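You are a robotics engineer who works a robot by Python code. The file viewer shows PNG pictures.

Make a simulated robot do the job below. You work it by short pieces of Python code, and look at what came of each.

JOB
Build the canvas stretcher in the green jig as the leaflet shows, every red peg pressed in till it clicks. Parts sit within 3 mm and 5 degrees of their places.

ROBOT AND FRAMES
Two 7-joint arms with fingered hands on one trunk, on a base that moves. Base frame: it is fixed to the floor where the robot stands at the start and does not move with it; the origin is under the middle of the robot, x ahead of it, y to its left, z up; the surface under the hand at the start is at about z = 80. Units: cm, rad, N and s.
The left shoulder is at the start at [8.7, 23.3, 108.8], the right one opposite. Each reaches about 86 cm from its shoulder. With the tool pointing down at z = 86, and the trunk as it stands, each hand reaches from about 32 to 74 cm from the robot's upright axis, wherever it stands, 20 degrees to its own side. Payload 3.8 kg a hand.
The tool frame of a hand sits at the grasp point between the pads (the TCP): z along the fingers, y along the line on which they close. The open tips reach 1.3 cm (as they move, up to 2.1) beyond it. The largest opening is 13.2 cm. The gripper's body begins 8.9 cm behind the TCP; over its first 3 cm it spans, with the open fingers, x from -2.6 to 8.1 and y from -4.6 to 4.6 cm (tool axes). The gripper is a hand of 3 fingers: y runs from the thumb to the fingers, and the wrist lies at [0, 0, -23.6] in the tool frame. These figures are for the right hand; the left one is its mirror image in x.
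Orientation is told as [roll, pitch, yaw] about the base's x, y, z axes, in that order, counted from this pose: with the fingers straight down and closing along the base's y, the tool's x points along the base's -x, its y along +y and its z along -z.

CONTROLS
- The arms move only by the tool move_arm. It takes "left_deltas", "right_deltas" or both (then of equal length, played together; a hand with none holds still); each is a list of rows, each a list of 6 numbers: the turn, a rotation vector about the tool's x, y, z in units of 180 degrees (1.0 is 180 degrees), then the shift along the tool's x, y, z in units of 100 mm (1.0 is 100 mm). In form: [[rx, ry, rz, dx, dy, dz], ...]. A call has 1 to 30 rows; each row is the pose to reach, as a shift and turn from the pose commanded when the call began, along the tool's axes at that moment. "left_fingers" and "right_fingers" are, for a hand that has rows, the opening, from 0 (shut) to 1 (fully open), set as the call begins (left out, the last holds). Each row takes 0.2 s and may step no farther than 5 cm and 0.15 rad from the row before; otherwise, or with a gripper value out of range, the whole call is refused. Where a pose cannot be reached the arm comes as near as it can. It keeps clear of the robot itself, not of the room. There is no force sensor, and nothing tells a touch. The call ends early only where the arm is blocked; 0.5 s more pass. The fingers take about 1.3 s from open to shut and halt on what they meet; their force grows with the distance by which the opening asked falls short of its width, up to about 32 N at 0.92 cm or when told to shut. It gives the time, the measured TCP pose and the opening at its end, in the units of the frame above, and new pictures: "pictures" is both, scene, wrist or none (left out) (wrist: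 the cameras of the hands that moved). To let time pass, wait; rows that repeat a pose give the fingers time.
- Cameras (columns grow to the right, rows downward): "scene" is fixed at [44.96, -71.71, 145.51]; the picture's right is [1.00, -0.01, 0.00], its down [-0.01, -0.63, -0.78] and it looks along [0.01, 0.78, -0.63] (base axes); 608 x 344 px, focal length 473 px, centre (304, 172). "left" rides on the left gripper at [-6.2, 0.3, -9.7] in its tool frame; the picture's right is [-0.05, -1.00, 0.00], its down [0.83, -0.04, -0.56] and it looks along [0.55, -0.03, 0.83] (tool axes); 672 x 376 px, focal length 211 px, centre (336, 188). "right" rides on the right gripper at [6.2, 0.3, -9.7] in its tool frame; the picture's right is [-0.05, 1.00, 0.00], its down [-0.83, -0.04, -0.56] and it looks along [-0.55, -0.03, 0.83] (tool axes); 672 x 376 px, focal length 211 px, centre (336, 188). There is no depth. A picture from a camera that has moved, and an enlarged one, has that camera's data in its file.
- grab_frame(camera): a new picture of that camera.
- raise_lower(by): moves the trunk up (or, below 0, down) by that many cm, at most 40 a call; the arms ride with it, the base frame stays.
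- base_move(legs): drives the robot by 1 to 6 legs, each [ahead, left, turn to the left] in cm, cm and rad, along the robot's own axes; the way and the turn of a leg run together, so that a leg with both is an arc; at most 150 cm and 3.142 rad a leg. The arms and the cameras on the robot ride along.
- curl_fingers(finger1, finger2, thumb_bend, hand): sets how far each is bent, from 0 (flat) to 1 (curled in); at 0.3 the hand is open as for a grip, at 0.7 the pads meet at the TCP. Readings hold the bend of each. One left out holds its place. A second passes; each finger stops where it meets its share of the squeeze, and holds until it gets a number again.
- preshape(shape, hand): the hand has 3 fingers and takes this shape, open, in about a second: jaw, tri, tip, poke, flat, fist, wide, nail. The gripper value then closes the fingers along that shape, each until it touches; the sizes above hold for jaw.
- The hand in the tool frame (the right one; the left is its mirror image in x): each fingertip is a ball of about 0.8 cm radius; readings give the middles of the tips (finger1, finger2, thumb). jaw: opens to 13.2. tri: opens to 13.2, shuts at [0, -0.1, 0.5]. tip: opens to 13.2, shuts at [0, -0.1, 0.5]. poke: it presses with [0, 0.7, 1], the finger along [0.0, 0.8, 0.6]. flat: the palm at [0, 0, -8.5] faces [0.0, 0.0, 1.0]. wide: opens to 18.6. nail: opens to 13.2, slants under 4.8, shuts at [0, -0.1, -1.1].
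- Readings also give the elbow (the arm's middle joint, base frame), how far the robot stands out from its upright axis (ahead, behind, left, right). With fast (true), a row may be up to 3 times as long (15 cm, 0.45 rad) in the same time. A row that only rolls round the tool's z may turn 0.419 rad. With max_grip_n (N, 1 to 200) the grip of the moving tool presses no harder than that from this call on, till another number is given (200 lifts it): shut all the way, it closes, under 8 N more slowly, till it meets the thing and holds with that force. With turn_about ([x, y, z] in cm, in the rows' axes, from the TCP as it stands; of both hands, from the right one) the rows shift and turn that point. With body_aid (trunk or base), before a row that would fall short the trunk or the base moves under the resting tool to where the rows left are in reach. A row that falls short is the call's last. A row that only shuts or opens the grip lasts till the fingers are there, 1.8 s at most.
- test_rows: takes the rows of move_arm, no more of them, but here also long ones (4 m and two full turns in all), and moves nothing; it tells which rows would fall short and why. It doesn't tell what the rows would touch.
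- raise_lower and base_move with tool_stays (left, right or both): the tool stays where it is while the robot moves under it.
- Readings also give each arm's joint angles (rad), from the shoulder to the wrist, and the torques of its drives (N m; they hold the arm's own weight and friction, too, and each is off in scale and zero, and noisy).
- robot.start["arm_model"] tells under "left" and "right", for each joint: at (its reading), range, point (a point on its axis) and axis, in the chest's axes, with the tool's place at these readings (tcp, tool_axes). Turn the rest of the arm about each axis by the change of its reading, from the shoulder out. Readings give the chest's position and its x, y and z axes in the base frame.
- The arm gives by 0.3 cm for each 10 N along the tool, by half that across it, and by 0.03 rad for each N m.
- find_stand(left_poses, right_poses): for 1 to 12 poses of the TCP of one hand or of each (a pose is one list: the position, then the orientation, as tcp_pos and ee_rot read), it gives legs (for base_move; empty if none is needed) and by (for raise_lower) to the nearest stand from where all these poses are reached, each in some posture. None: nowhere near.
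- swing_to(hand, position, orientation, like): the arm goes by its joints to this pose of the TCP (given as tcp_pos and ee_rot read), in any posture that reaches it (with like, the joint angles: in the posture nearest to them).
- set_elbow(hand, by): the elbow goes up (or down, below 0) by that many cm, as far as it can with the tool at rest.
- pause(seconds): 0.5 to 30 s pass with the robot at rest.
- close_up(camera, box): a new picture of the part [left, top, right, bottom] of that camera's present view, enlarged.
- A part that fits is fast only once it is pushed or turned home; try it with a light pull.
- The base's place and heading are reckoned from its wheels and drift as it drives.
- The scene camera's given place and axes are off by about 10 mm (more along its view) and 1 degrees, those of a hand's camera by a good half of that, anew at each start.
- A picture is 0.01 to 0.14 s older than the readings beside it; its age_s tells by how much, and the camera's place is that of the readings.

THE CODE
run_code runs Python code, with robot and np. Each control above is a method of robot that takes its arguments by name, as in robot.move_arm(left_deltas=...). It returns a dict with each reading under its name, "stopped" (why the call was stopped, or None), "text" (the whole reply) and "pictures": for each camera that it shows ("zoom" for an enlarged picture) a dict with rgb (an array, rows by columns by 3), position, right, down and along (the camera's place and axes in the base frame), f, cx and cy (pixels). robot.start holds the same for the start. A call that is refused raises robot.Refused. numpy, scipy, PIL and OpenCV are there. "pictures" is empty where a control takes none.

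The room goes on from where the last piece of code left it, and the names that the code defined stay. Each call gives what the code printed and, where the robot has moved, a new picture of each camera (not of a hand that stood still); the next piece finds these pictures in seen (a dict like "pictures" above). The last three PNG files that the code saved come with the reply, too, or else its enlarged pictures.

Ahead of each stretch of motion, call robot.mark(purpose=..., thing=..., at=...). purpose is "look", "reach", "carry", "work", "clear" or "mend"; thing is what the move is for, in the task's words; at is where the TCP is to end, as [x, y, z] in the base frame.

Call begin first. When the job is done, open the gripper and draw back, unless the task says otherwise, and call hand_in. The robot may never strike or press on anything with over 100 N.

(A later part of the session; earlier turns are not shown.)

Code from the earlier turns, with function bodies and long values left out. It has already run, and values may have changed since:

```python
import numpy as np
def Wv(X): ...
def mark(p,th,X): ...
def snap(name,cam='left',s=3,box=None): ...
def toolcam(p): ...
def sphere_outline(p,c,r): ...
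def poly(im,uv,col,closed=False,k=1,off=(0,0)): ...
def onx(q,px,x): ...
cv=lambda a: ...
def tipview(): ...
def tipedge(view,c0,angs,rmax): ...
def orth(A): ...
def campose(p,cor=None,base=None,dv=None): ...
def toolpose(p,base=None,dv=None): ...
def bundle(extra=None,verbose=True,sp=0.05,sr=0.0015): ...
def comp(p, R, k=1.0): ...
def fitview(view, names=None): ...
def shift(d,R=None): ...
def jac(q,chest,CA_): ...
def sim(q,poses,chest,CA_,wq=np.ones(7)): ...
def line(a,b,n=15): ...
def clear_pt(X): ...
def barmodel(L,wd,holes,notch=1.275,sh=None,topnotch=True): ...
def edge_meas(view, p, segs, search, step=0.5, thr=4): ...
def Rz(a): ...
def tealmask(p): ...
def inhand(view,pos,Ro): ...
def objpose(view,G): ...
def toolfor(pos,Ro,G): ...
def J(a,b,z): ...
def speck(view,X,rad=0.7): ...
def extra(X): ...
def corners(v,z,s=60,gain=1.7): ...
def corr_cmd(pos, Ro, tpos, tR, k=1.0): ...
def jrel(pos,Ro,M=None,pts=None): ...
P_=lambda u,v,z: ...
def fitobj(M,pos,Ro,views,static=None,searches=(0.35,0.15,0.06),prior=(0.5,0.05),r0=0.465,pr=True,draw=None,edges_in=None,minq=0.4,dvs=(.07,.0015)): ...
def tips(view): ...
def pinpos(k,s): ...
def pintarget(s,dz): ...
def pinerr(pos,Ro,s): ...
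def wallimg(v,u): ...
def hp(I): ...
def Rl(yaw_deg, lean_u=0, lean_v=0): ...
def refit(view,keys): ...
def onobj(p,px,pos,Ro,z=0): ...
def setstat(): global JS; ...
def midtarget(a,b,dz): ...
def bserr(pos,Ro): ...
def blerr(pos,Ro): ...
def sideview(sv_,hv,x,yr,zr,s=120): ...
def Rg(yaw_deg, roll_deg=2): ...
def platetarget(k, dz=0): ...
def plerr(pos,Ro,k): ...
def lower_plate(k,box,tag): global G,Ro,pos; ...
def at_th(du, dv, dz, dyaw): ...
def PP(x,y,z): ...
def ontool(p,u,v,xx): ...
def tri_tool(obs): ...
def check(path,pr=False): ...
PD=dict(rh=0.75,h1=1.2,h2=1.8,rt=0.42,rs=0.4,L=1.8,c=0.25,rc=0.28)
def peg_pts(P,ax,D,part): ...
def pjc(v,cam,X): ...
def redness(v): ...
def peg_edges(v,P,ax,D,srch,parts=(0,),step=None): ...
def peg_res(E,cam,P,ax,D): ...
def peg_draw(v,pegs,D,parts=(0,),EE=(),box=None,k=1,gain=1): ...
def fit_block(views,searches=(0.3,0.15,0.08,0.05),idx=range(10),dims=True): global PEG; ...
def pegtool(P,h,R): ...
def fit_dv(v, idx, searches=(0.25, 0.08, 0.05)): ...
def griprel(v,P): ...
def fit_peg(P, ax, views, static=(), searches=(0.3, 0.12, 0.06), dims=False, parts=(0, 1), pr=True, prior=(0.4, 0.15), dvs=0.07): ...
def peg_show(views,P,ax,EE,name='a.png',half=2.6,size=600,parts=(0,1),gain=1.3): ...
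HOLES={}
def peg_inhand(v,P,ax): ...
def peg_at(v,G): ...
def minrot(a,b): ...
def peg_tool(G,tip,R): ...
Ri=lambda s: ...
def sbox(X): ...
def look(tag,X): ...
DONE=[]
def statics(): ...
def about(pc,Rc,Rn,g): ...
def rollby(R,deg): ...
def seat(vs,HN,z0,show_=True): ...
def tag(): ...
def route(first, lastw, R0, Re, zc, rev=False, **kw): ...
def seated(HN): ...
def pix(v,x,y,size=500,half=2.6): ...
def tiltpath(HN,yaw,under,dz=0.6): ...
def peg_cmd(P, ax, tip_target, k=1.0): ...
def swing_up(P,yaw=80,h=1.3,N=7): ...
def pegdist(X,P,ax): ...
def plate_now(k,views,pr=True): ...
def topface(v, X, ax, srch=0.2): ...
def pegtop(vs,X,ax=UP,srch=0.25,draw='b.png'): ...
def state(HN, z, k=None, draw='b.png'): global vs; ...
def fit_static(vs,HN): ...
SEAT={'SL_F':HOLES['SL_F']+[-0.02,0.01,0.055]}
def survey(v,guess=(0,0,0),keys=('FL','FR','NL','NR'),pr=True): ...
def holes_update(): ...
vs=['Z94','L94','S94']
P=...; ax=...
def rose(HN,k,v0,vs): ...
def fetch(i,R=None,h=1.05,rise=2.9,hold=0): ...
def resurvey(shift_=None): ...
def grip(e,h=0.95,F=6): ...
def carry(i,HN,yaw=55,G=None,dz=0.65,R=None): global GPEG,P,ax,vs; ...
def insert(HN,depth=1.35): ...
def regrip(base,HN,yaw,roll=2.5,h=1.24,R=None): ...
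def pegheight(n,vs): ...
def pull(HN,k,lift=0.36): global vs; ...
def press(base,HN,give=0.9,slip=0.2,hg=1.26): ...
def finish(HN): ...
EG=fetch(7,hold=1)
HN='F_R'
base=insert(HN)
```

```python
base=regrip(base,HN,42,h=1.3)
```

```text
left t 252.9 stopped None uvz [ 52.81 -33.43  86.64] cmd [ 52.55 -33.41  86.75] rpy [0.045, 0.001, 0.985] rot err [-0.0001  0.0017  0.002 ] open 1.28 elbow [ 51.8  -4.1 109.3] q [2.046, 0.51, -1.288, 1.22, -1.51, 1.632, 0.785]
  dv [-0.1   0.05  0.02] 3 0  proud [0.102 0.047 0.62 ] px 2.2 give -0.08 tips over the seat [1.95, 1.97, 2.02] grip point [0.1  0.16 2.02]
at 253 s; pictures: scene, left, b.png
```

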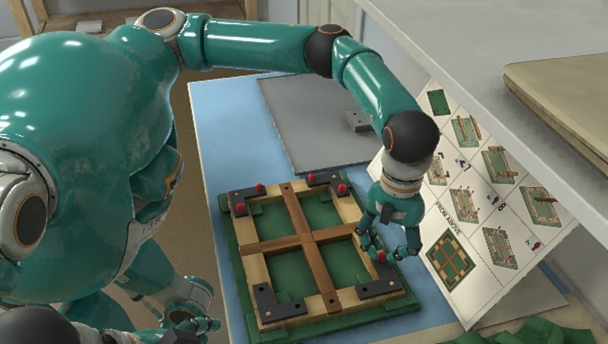

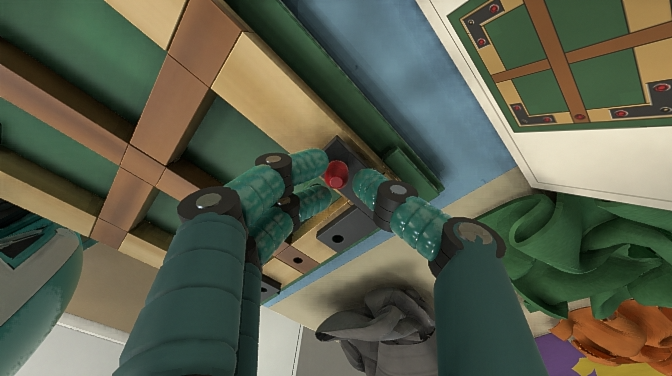

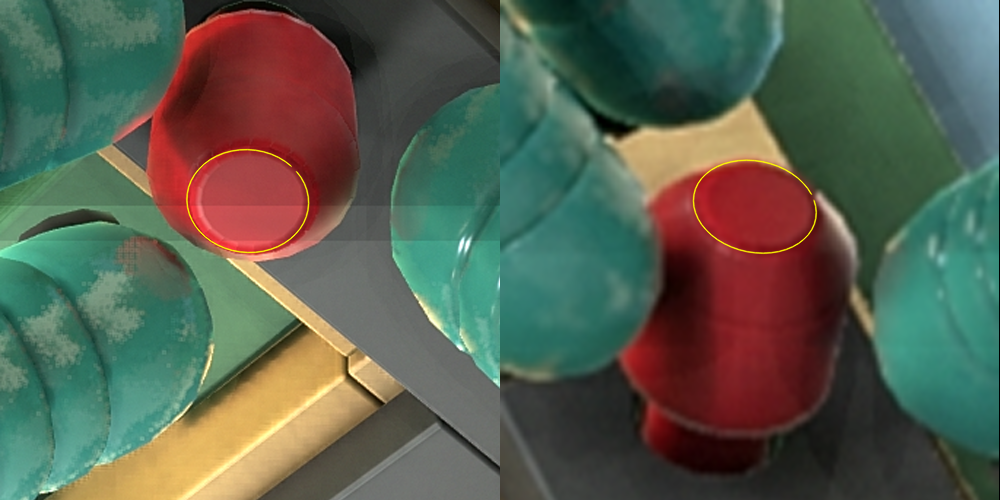

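```python
base=press(base,HN); pegheight(HN,vs)
```

```text
left t 254.5 stopped None uvz [ 52.63 -33.51  85.6 ] cmd [ 52.48 -33.41  84.81] rpy [0.034, 0.004, 0.986] rot err [-0.0087 -0.0058  0.003 ] open 0.33 elbow [ 51.8  -4.1 108.6] q [2.026, 0.508, -1.295, 1.229, -1.525, 1.609, 0.791]
[[-1.17, 0.79, 0.48], [1.26, 0.98, 0.55], [0.0, -0.94, 0.34]] [ 8.1  2.3  0.9 -0.4  0.1  0.1 -0. ]
  dv [-0.02  0.08 -0.02] 2 0  proud [-0.078  0.038  0.026] px 2.1 give 0.77 tips over the seat [0.88, 0.82, 0.96] grip point [0.01 0.08 0.93]
F_R base - hole [-0.085  0.036  0.033] [-0.5  0.1] [('L123', 24), ('S123', 18)]
at 255 s; pictures: scene, left, b.png
```

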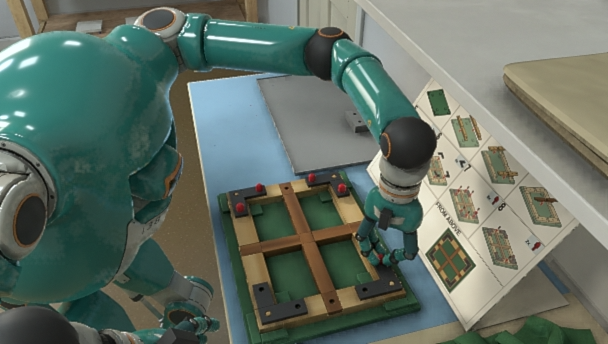

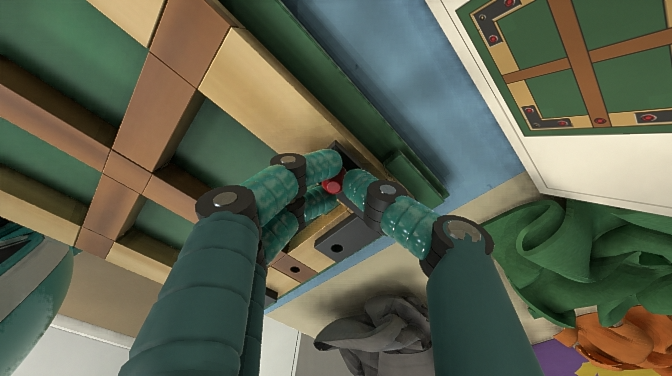

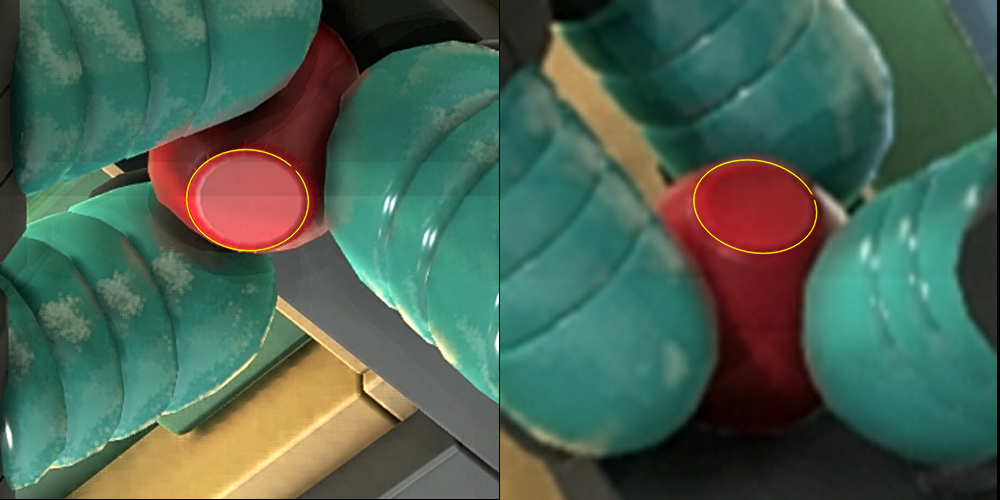

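```python
base=pull(HN,'FR',lift=0.33)
```

```text
left t 255.1 stopped None uvz [ 52.62 -33.43  85.59] cmd [ 52.48 -33.41  85.91] rpy [0.042, 0.001, 0.985] rot err [-0.0017 -0.0008  0.002 ] open 0.31 elbow [ 52.   -4.4 108.7] q [2.032, 0.508, -1.293, 1.229, -1.52, 1.618, 0.791]
[[-1.17, 0.79, 0.48], [1.26, 0.98, 0.55], [0.02, -1.06, 0.47]]
  dv [-0.03  0.01  0.08] 2 0  proud [-0.085  0.033  0.052] px 2.3 give -0.24 tips over the seat [0.98, 0.92, 0.91] grip point [-0.04  0.1   1.02]
the part under the peg rose by 0.006 [0.107 0.113]
at 255 s; pictures: scene, b.png, a.png
```

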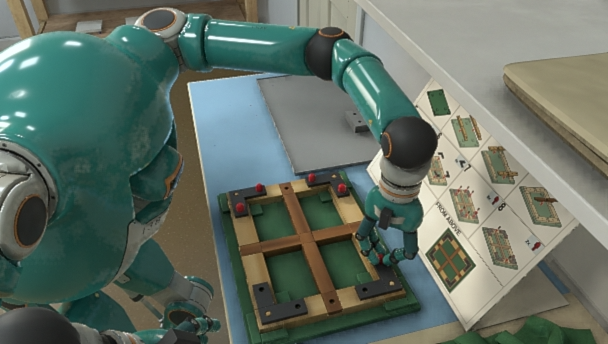

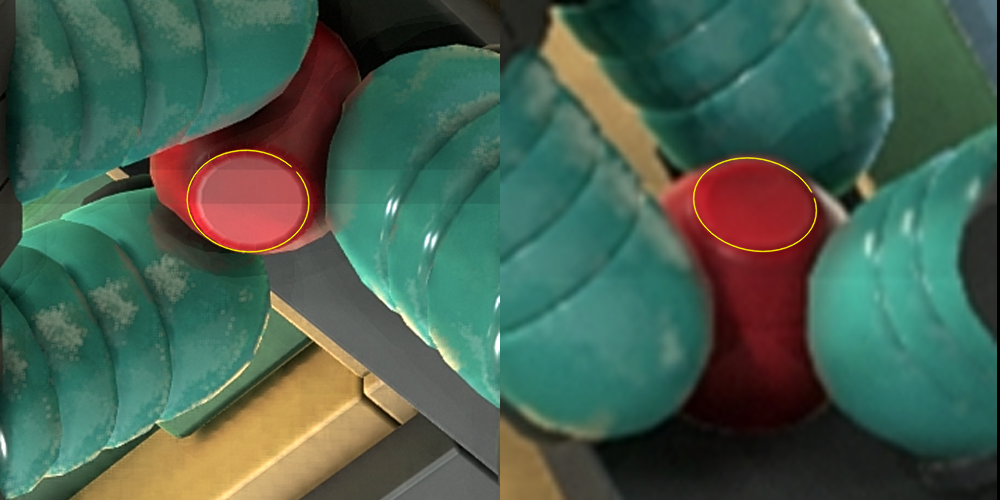

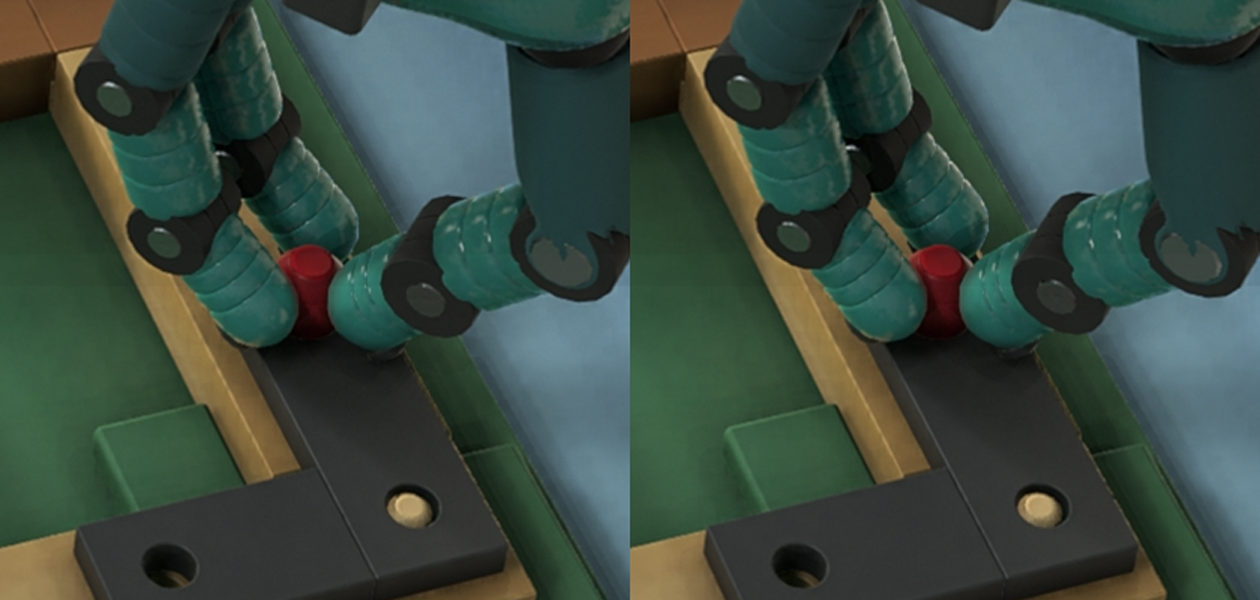

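```python
finish(HN); EG=fetch(2,hold=1); n=resurvey()
```

```text
check 17 {'shelf': 3.6, 'bracket': 5.3, 'leaflet': 2.7, 'wall': 5.2, 'joint': 0.35, 'err': 0} end elbow [ 49.8  29.2 111.2] [ 1.64  1.57 -1.23  1.51 -1.42  1.46  0.1 ]
left t 260.0 stopped None uvz [72.23 10.26 84.06] cmd [72.24 10.37 84.28] rpy [0.021, -0.004, 1.127] rot err [0.0051 0.0015 0.0043] open 2.08 elbow [ 49.7  29.2 110.9] q [1.63, 1.564, -1.213, 1.503, -1.431, 1.473, 0.105]
dv [0.042 0.104 0.112] [(2, 60), (3, 60), (4, 54), (8, 58), (9, 46)]
grip point - peg base [ 0.06 -0.02  0.95] tips [[-0.28, 1.92, 0.87], [-1.86, -0.0, 0.95], [1.75, -1.44, 0.94]] radial [1.94, 1.86, 2.27]
moved [('FL', [0.0, 0.02], 0.002), ('FR', [0.02, 0.01], 0.005), ('NL', [0.0, -0.01], 0.001), ('NR', [0.01, 0.0], -0.0), ('BL', [-0.0, 0.0], -0.0)]
pegs (a flush one reads z 0.065) [('F_L', [-0.01, 0.0, 0.06]), ('SL_F', [-0.03, 0.01, 0.05]), ('F_R', [-0.04, 0.02, 0.03]), ('N_L', [-0.0, -0.0, 0.12]), ('SL_N', [0.0, -0.0, 0.03])]
at 260 s; pictures: scene, left, c.png, a.png
```

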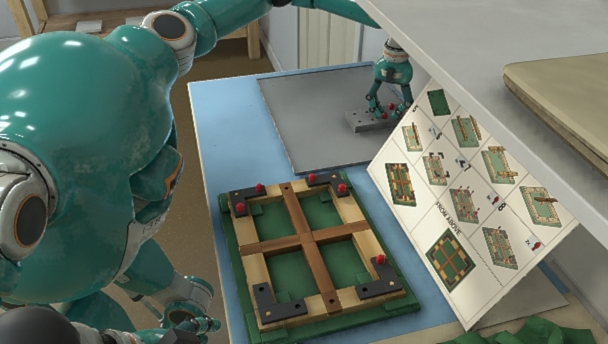

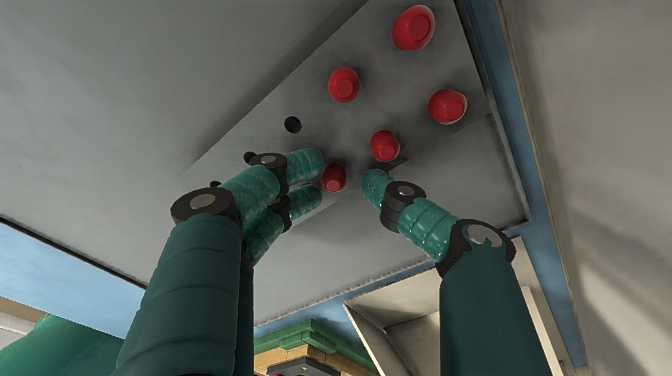

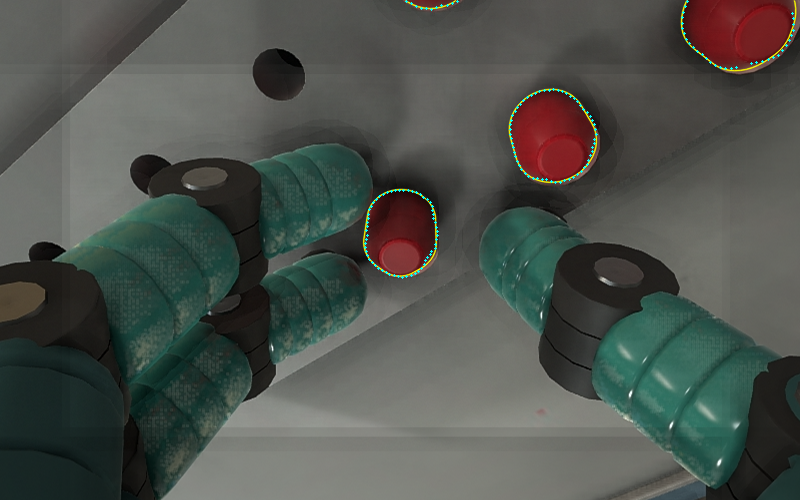

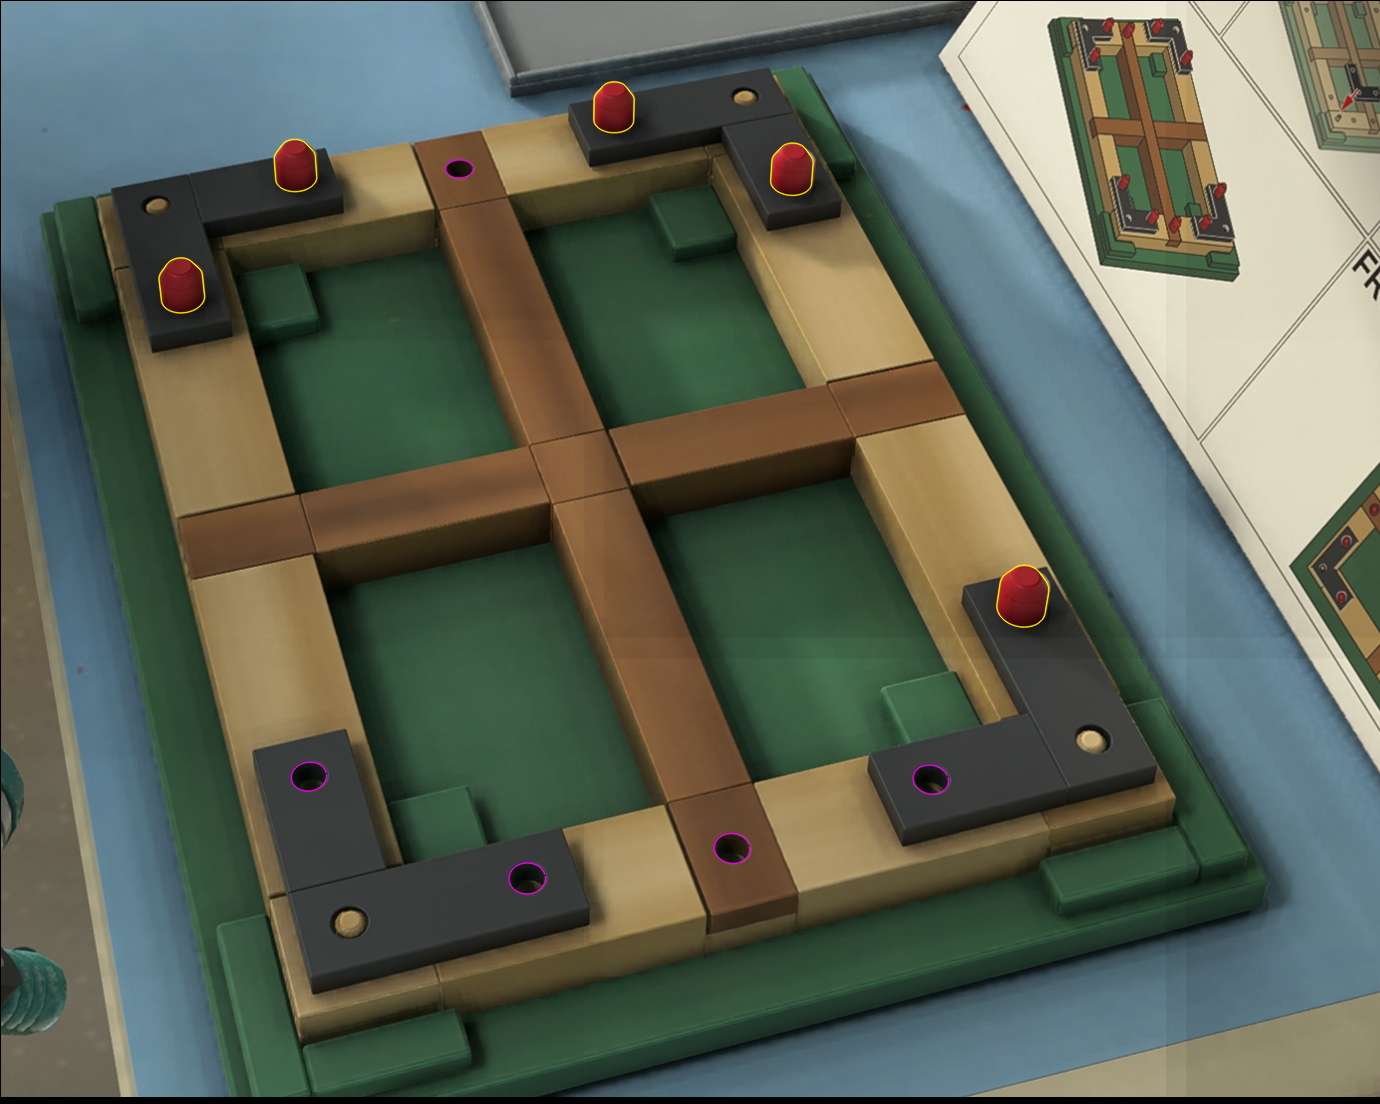

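```python
G0=(np.array([-0.02,0.27,1.38]),np.array([-0.02,0.03,-0.9993]))
grip(EG); HN='SR_F'; carry(2,HN,45)
```

```text
left t 261.7 stopped None uvz [72.22 10.25 84.11] cmd [72.19 10.38 84.28] rpy [0.02, -0.004, 1.127] rot err [0.0047 0.0006 0.0043] open 0.47 elbow [ 49.8  29.4 111. ] q [1.632, 1.566, -1.211, 1.504, -1.431, 1.473, 0.106]
[[-1.13, 0.94, 0.53], [1.23, 0.92, 0.45], [0.03, -1.11, 0.38]]
check 19 {'shelf': 3.4, 'bracket': 4.3, 'leaflet': 3.1, 'wall': 5.3, 'joint': 0.33, 'err': 0} end elbow [ 48.7  -9.3 110. ] [ 2.11  0.34 -1.28  1.11 -1.52  1.65  0.9 ]
left t 265.9 stopped None uvz [ 48.08 -38.32  87.63] cmd [ 47.98 -38.29  87.81] rpy [0.031, -0.015, 1.04] rot err [-0.0038  0.0034  0.0042] open 0.31 elbow [ 48.5  -9.2 110. ] q [2.096, 0.335, -1.288, 1.1, -1.52, 1.639, 0.901]
[[-1.13, 0.94, 0.53], [1.21, 0.92, 0.59], [0.03, -1.11, 0.38]]
  dv [-0.06  0.01  0.02] 1 1  peg base [ 47.927 -38.01   86.236] tip [ 47.895 -37.798  84.699] tilt deg [ 1.2 -7.9] sd [0.013 0.014 0.018 0.016 0.015] dv [0.03 0.04 0.08] []
   [('Z127', 0, 31, 0.007), ('L127', 0, 33, 0.01), ('S127', 0, 23, 0.035), ('S127', 1, 19, 0.053)] static [0.2]
[[-0.038, 0.291, 1.485], [0.068, -0.08, -0.995]] tip - hole [0.104 0.243 0.459]
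at 266 s; pictures: scene, left, a.png
```

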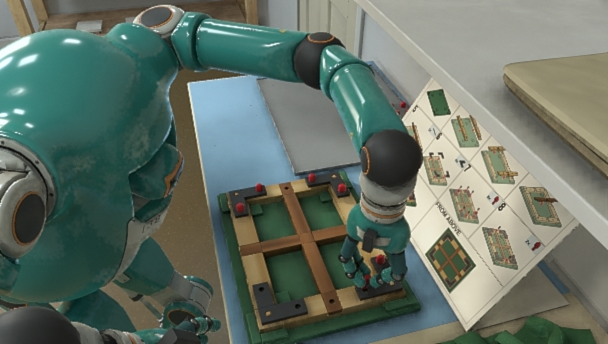

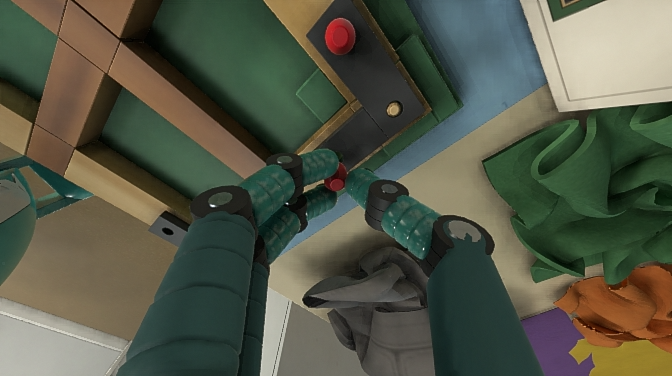

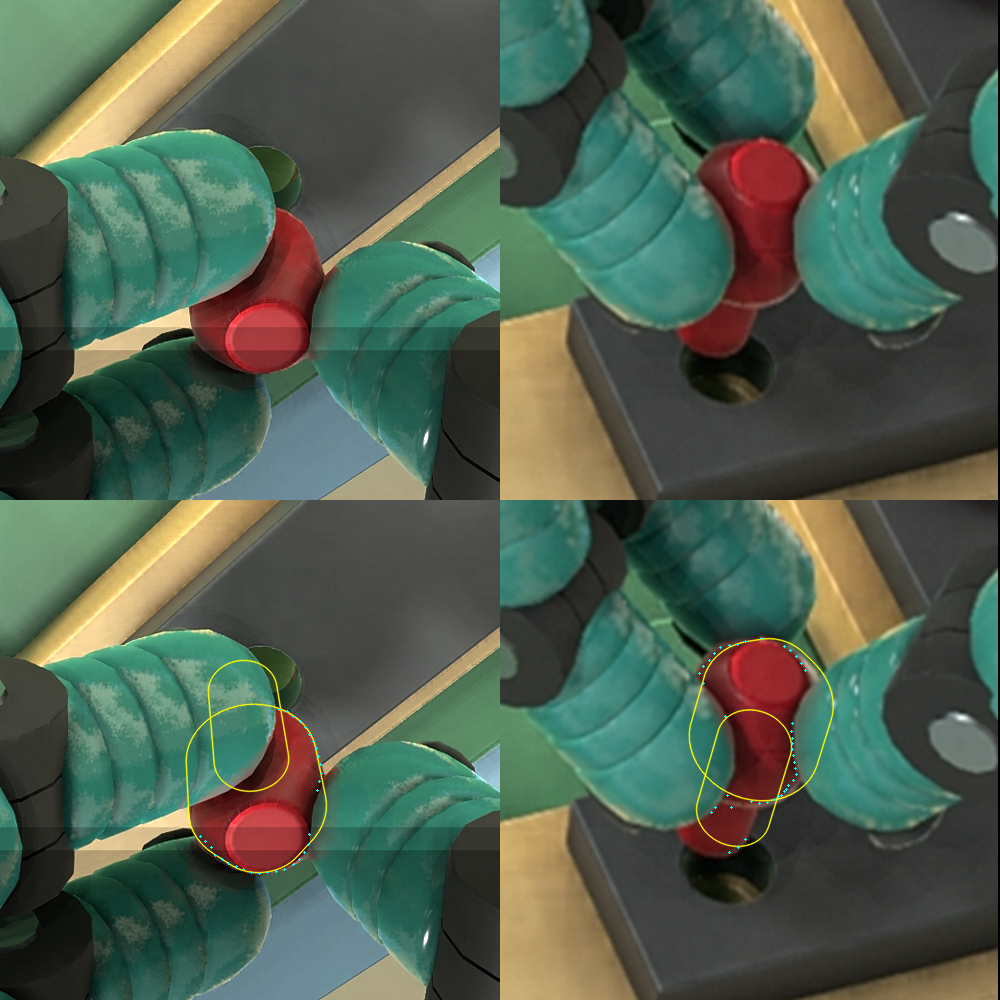

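```python
P0,ax0=P.copy(),ax.copy()
a_=np.array([0.13,-0.10,1]);a_/=np.linalg.norm(a_)
P,ax,EE=fit_peg(P0+[-0.1,0,0],a_,vs,static=statics(),searches=(0.25,0.15,0.1,0.06)); peg_show([vs[0],vs[2]],P,ax,EE,size=500)
GPEG=peg_inhand(vs[0],P,ax); print(np.round(GPEG,3).tolist(),'tip - hole',(P-PD['L']*ax-HOLES[HN]).round(3))
```

```text
peg base [ 47.752 -38.009  86.215] tip [ 47.608 -37.841  84.679] tilt deg [ 5.4 -6.3] sd [0.009 0.011 0.015 0.008 0.007] dv [-0.14 -0.   -0.03] []
   [('Z127', 0, 32, 0.01), ('L127', 0, 31, 0.009), ('S127', 0, 25, 0.015), ('S127', 1, 21, 0.005)] static [0.2]
[[-0.04, 0.288, 1.394], [-0.004, -0.111, -0.994]] tip - hole [-0.183  0.2    0.439]
at 266 s; pictures: a.png
```

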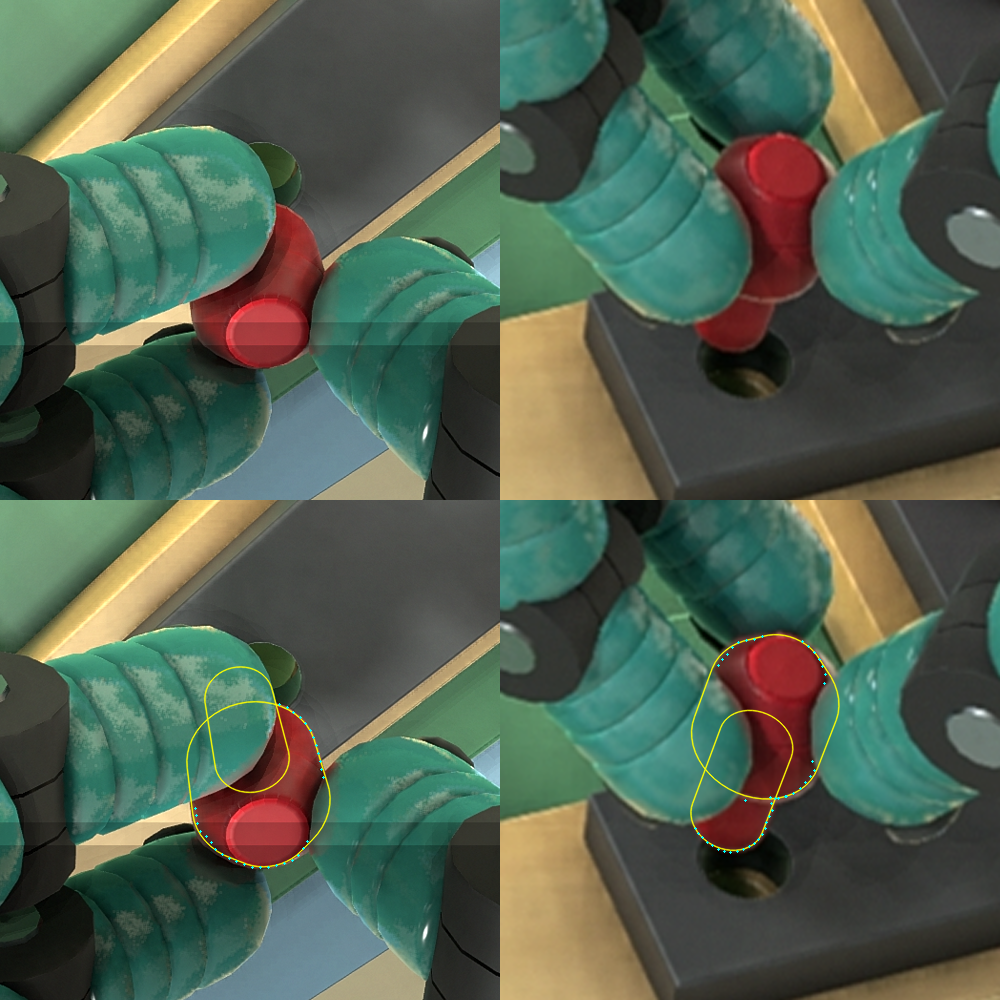

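```python
base=insert(HN)
```

```text
left t 267.3 stopped None uvz [ 48.01 -38.32  86.21] cmd [ 47.92 -38.24  86.07] rpy [-0.084, -0.006, 1.042] rot err [-0.0046  0.0029  0.0044] open 0.41 elbow [ 49.8  -7.4 109.5] q [2.065, 0.401, -1.309, 1.278, -1.611, 1.539, 1.009]
[[-1.2, 0.87, 0.51], [1.16, 0.79, 0.5], [0.04, -1.04, 0.42]]
  dv [0.04 0.05 0.04] 1 1  proud [ 0.179 -0.095  0.689] px 4.5 give 0.18 tips over the seat [1.44, 1.44, 1.68] grip point [ 0.09 -0.05  1.57]
at 267 s; pictures: scene, left, b.png
```

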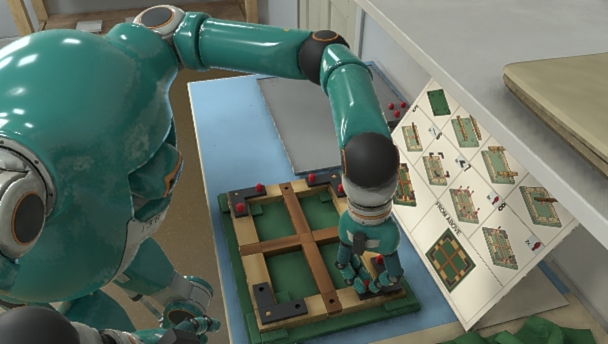

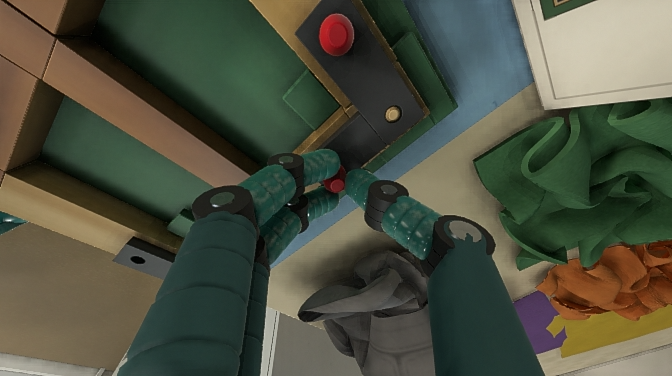

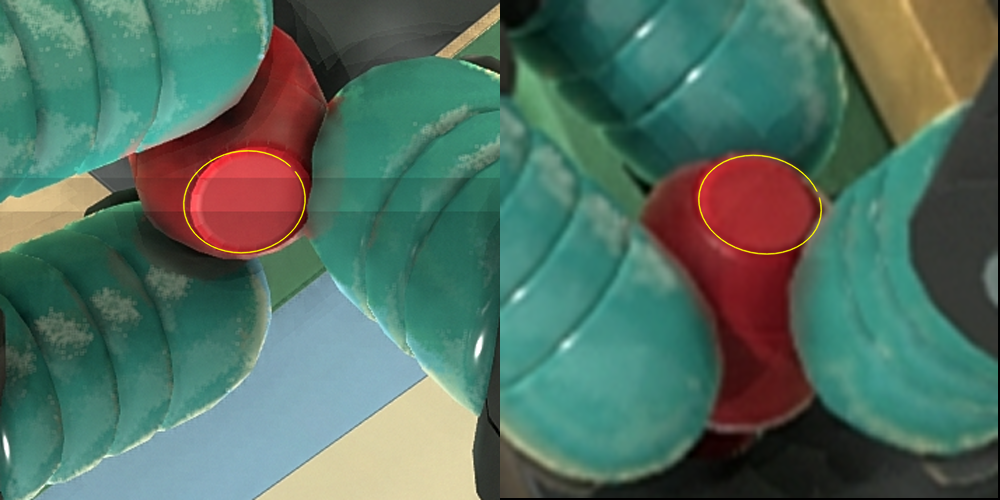

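```python
base=regrip(base,HN,45,h=1.3)
```

```text
left t 268.4 stopped None uvz [ 48.03 -38.14  86.58] cmd [ 47.94 -38.17  86.77] rpy [0.044, 0.0, 1.037] rot err [0.0002 0.0003 0.0016] open 1.29 elbow [ 48.7  -9.1 109.5] q [2.077, 0.339, -1.292, 1.098, -1.517, 1.627, 0.885]
  dv [0.08 0.06 0.08] 1 1  proud [0.214 0.02  0.691] px 5.1 give -0.11 tips over the seat [1.96, 2.02, 1.95] grip point [0.1  0.17 2.01]
at 268 s; pictures: scene, left, b.png
```

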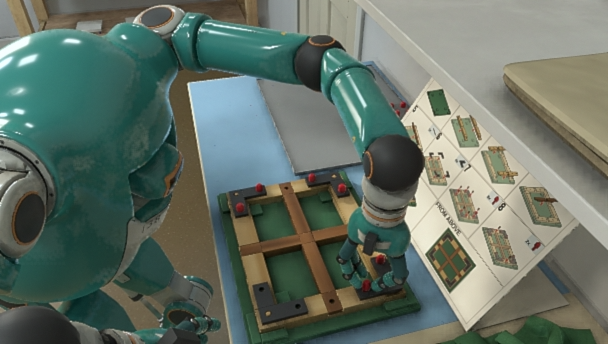

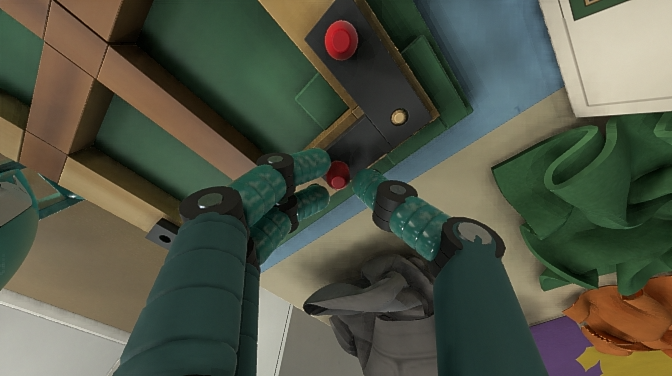

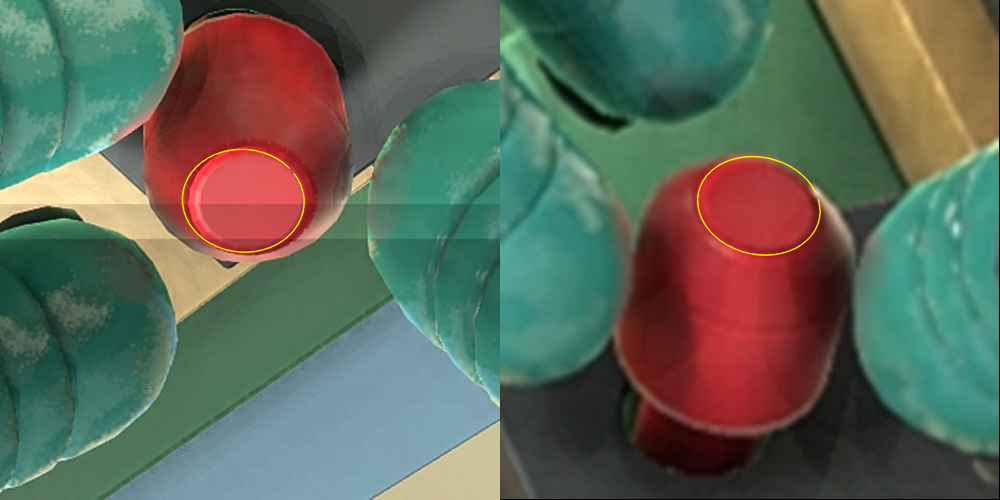

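```python
P_,a_,EE=fit_peg(HOLES[HN]+[0.08,0,0.68],np.array([0.07,0,1]),vs,static=statics(),searches=(0.15,0.1,0.06)); peg_show([vs[0],vs[2]],P_,a_,EE,size=500)
print((P_-HOLES[HN]).round(3),(P_-PD['L']*a_-HOLES[HN]).round(3))
```

```text
peg base [ 47.879 -37.983  84.945] tip [ 47.76  -37.933  83.397] tilt deg [ 4.4 -1.8] sd [0.01  0.013 0.014 0.009 0.012] dv [0.   0.06 0.05] []
   [('Z129', 0, 45, 0.008), ('Z129', 1, 7, 0.048), ('L129', 0, 46, 0.007), ('L129', 1, 8, 0.048), ('S129', 0, 52, 0.016), ('S129', 1, 12, 0.019)] static [0.3]
[0.087 0.058 0.705] [-0.031  0.108 -0.843]
at 268 s; pictures: a.png
```

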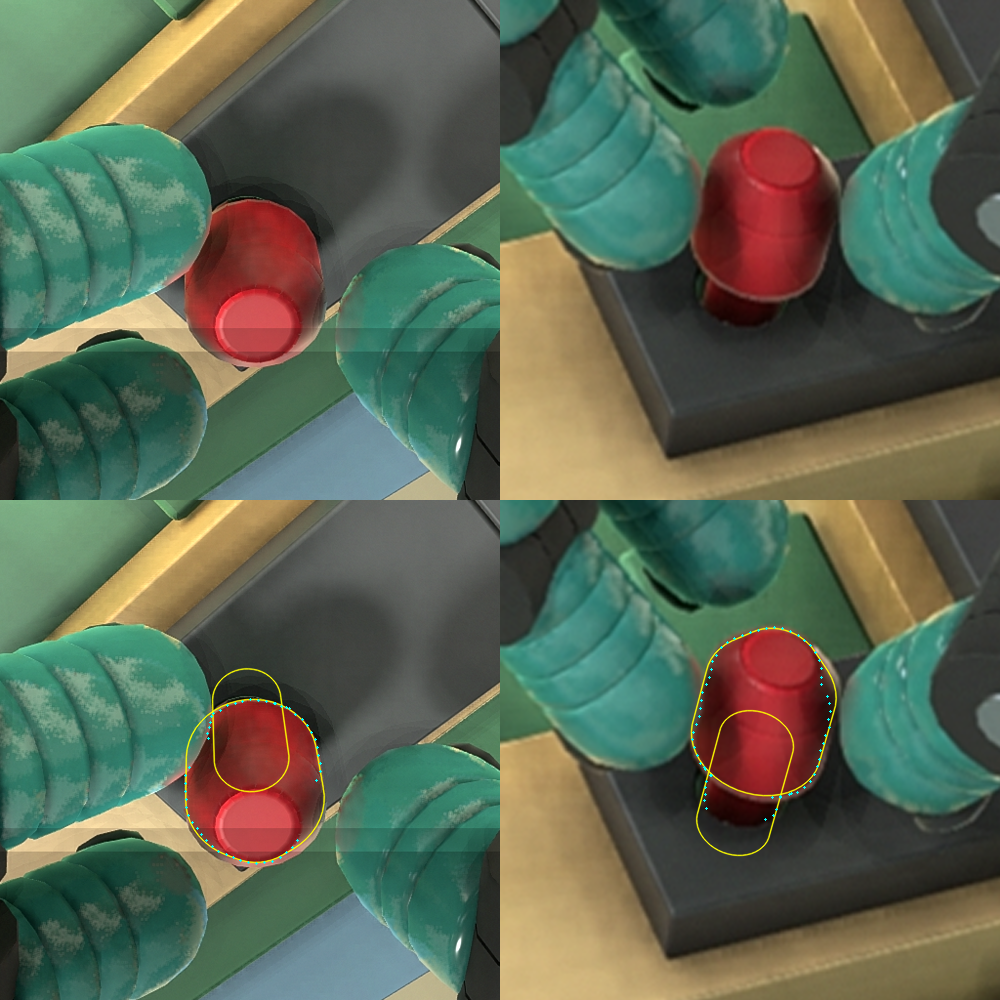

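```python
base=press(np.r_[HOLES[HN][:2]+[0.05,0.0],base[2]],HN,slip=0.2); pegheight(HN,vs)
```

```text
left t 270.1 stopped None uvz [ 47.95 -38.39  85.47] cmd [ 47.94 -38.25  84.81] rpy [0.039, 0.001, 1.038] rot err [-0.0032 -0.0035  0.0026] open 0.28 elbow [ 48.5  -9.2 108.7] q [2.061, 0.328, -1.3, 1.089, -1.531, 1.606, 0.883]
[[-1.19, 0.89, 0.5], [1.19, 0.91, 0.45], [0.08, -0.88, 0.37]] [ 8.9  1.1  1.4 -1.1 -0.3 -0.7 -0. ]
  dv [0.11 0.13 0.1 ] 1 1  proud [ 0.037 -0.023  0.044] px 4.8 give 0.77 tips over the seat [0.87, 0.92, 0.93] grip point [ 0.08 -0.02  0.93]
SR_F base - hole [0.017 0.006 0.051] [-0.2 -1.2] [('L130', 26), ('S130', 18)]
at 270 s; pictures: scene, left, b.png
```

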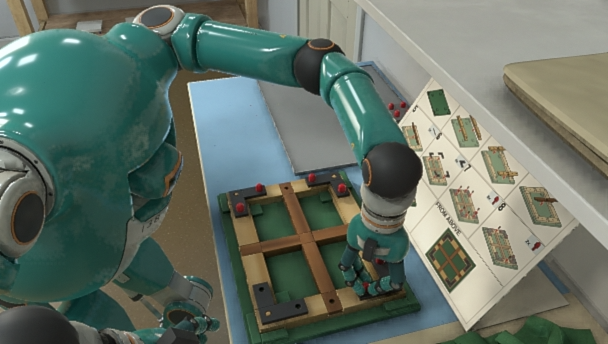

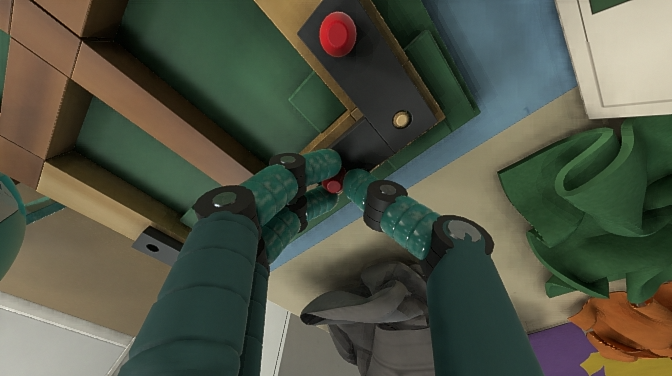

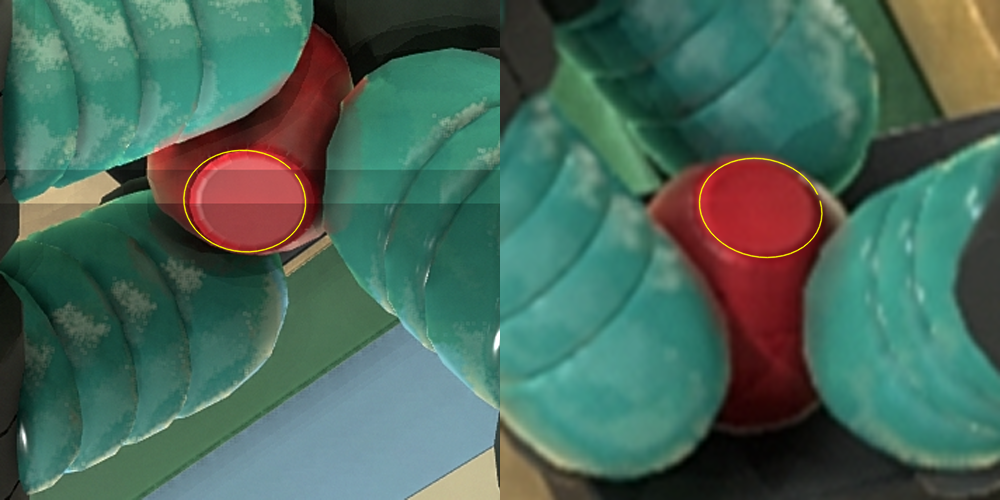

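```python
base=pull(HN,'FR',lift=0.33); pegheight(HN,vs)
```

```text
left t 270.8 stopped None uvz [ 48.03 -38.43  85.79] cmd [ 47.94 -38.25  85.9 ] rpy [0.045, -0.001, 1.038] rot err [0.0016 0.0007 0.0026] open 0.2 elbow [ 48.7  -9.6 109.3] q [2.066, 0.33, -1.299, 1.089, -1.525, 1.614, 0.883]
[[-1.19, 0.89, 0.5], [1.24, 0.9, 0.67], [-0.07, -0.94, 0.39]]
  dv [ 0.02  0.16 -0.06] 1 1  proud [ 0.036 -0.02   0.057] px 4.4 give -0.17 tips over the seat [1.04, 0.86, 1.06] grip point [ 0.07 -0.01  1.09]
the part under the peg rose by 0.006 [0.062 0.068]
SR_F base - hole [0.021 0.011 0.05 ] [-0.6 -0.8] [('L131', 24), ('S131', 20)]
at 271 s; pictures: scene, b.png, a.png
```

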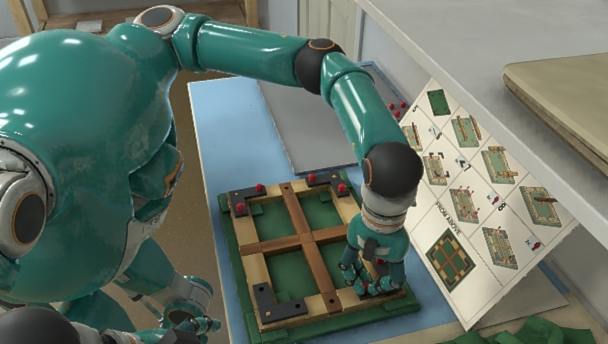

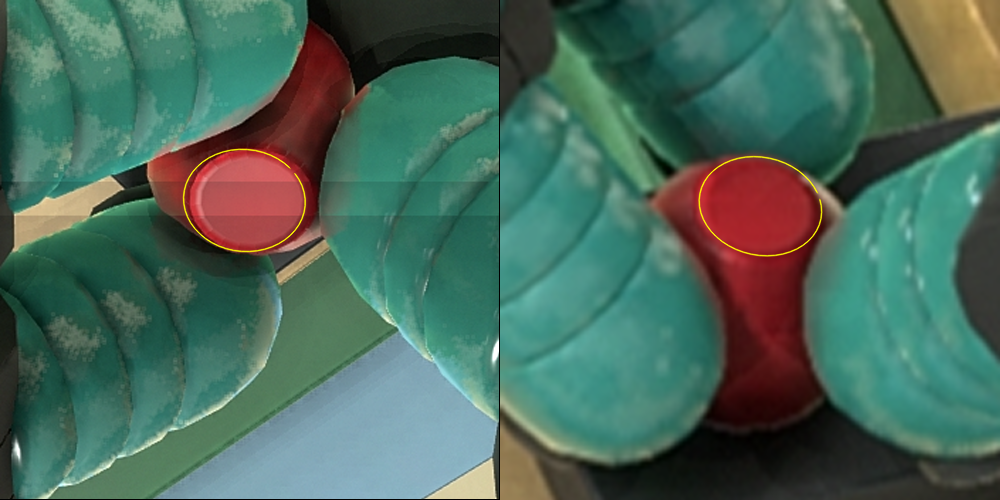

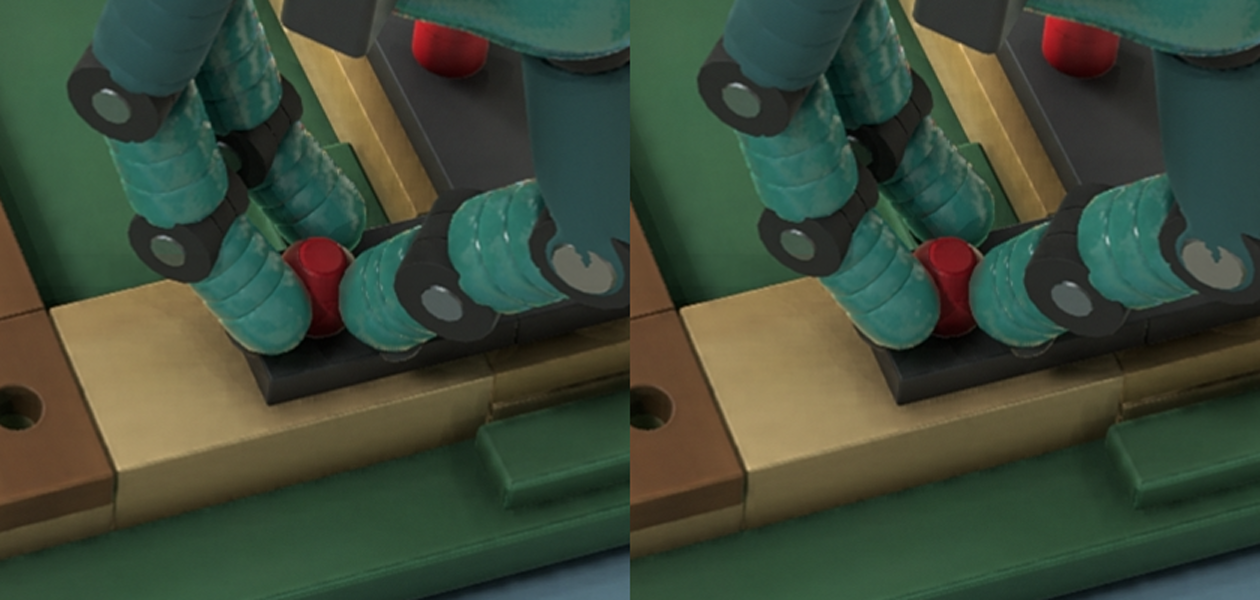

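```python
finish(HN); EG=fetch(8,hold=1); n=resurvey()
```

```text
check 19 {'shelf': 3.7, 'bracket': 2.5, 'leaflet': 2.6, 'wall': 1.9, 'joint': 0.35, 'err': 0} end elbow [ 50.2  28.8 110.6] [ 1.62  1.55 -1.21  1.32 -1.42  1.48 -0.07]
left t 275.9 stopped None uvz [75.75 13.87 84.07] cmd [75.54 13.95 84.28] rpy [0.017, -0.006, 1.119] rot err [ 0.0052 -0.003  -0.0037] open 2.03 elbow [ 50.4  28.8 110.6] q [1.639, 1.543, -1.239, 1.312, -1.419, 1.475, -0.073]
dv [-0.094  0.084  0.103] [(3, 60), (4, 24), (8, 59), (9, 56)]
grip point - peg base [0.14 0.03 0.95] tips [[-0.22, 1.91, 0.87], [-1.69, 0.07, 0.88], [1.83, -1.3, 0.88]] radial [1.92, 1.7, 2.25]
moved [('FL', [-0.0, -0.0], -0.001), ('FR', [-0.04, -0.01], -0.005), ('NL', [-0.0, 0.0], -0.001), ('NR', [0.03, 0.0], 0.003), ('BL', [-0.0, 0.02], 0.0)]
pegs (a flush one reads z 0.065) [('F_L', [-0.01, 0.0, 0.06]), ('SL_F', [-0.02, 0.01, 0.05]), ('F_R', [-0.04, 0.02, 0.05]), ('SR_F', [0.01, -0.01, 0.08]), ('N_L', [-0.0, -0.0, 0.11]), ('SL_N', [0.0, -0.0, 0.03])]
at 276 s; pictures: scene, left, c.png, a.png
```

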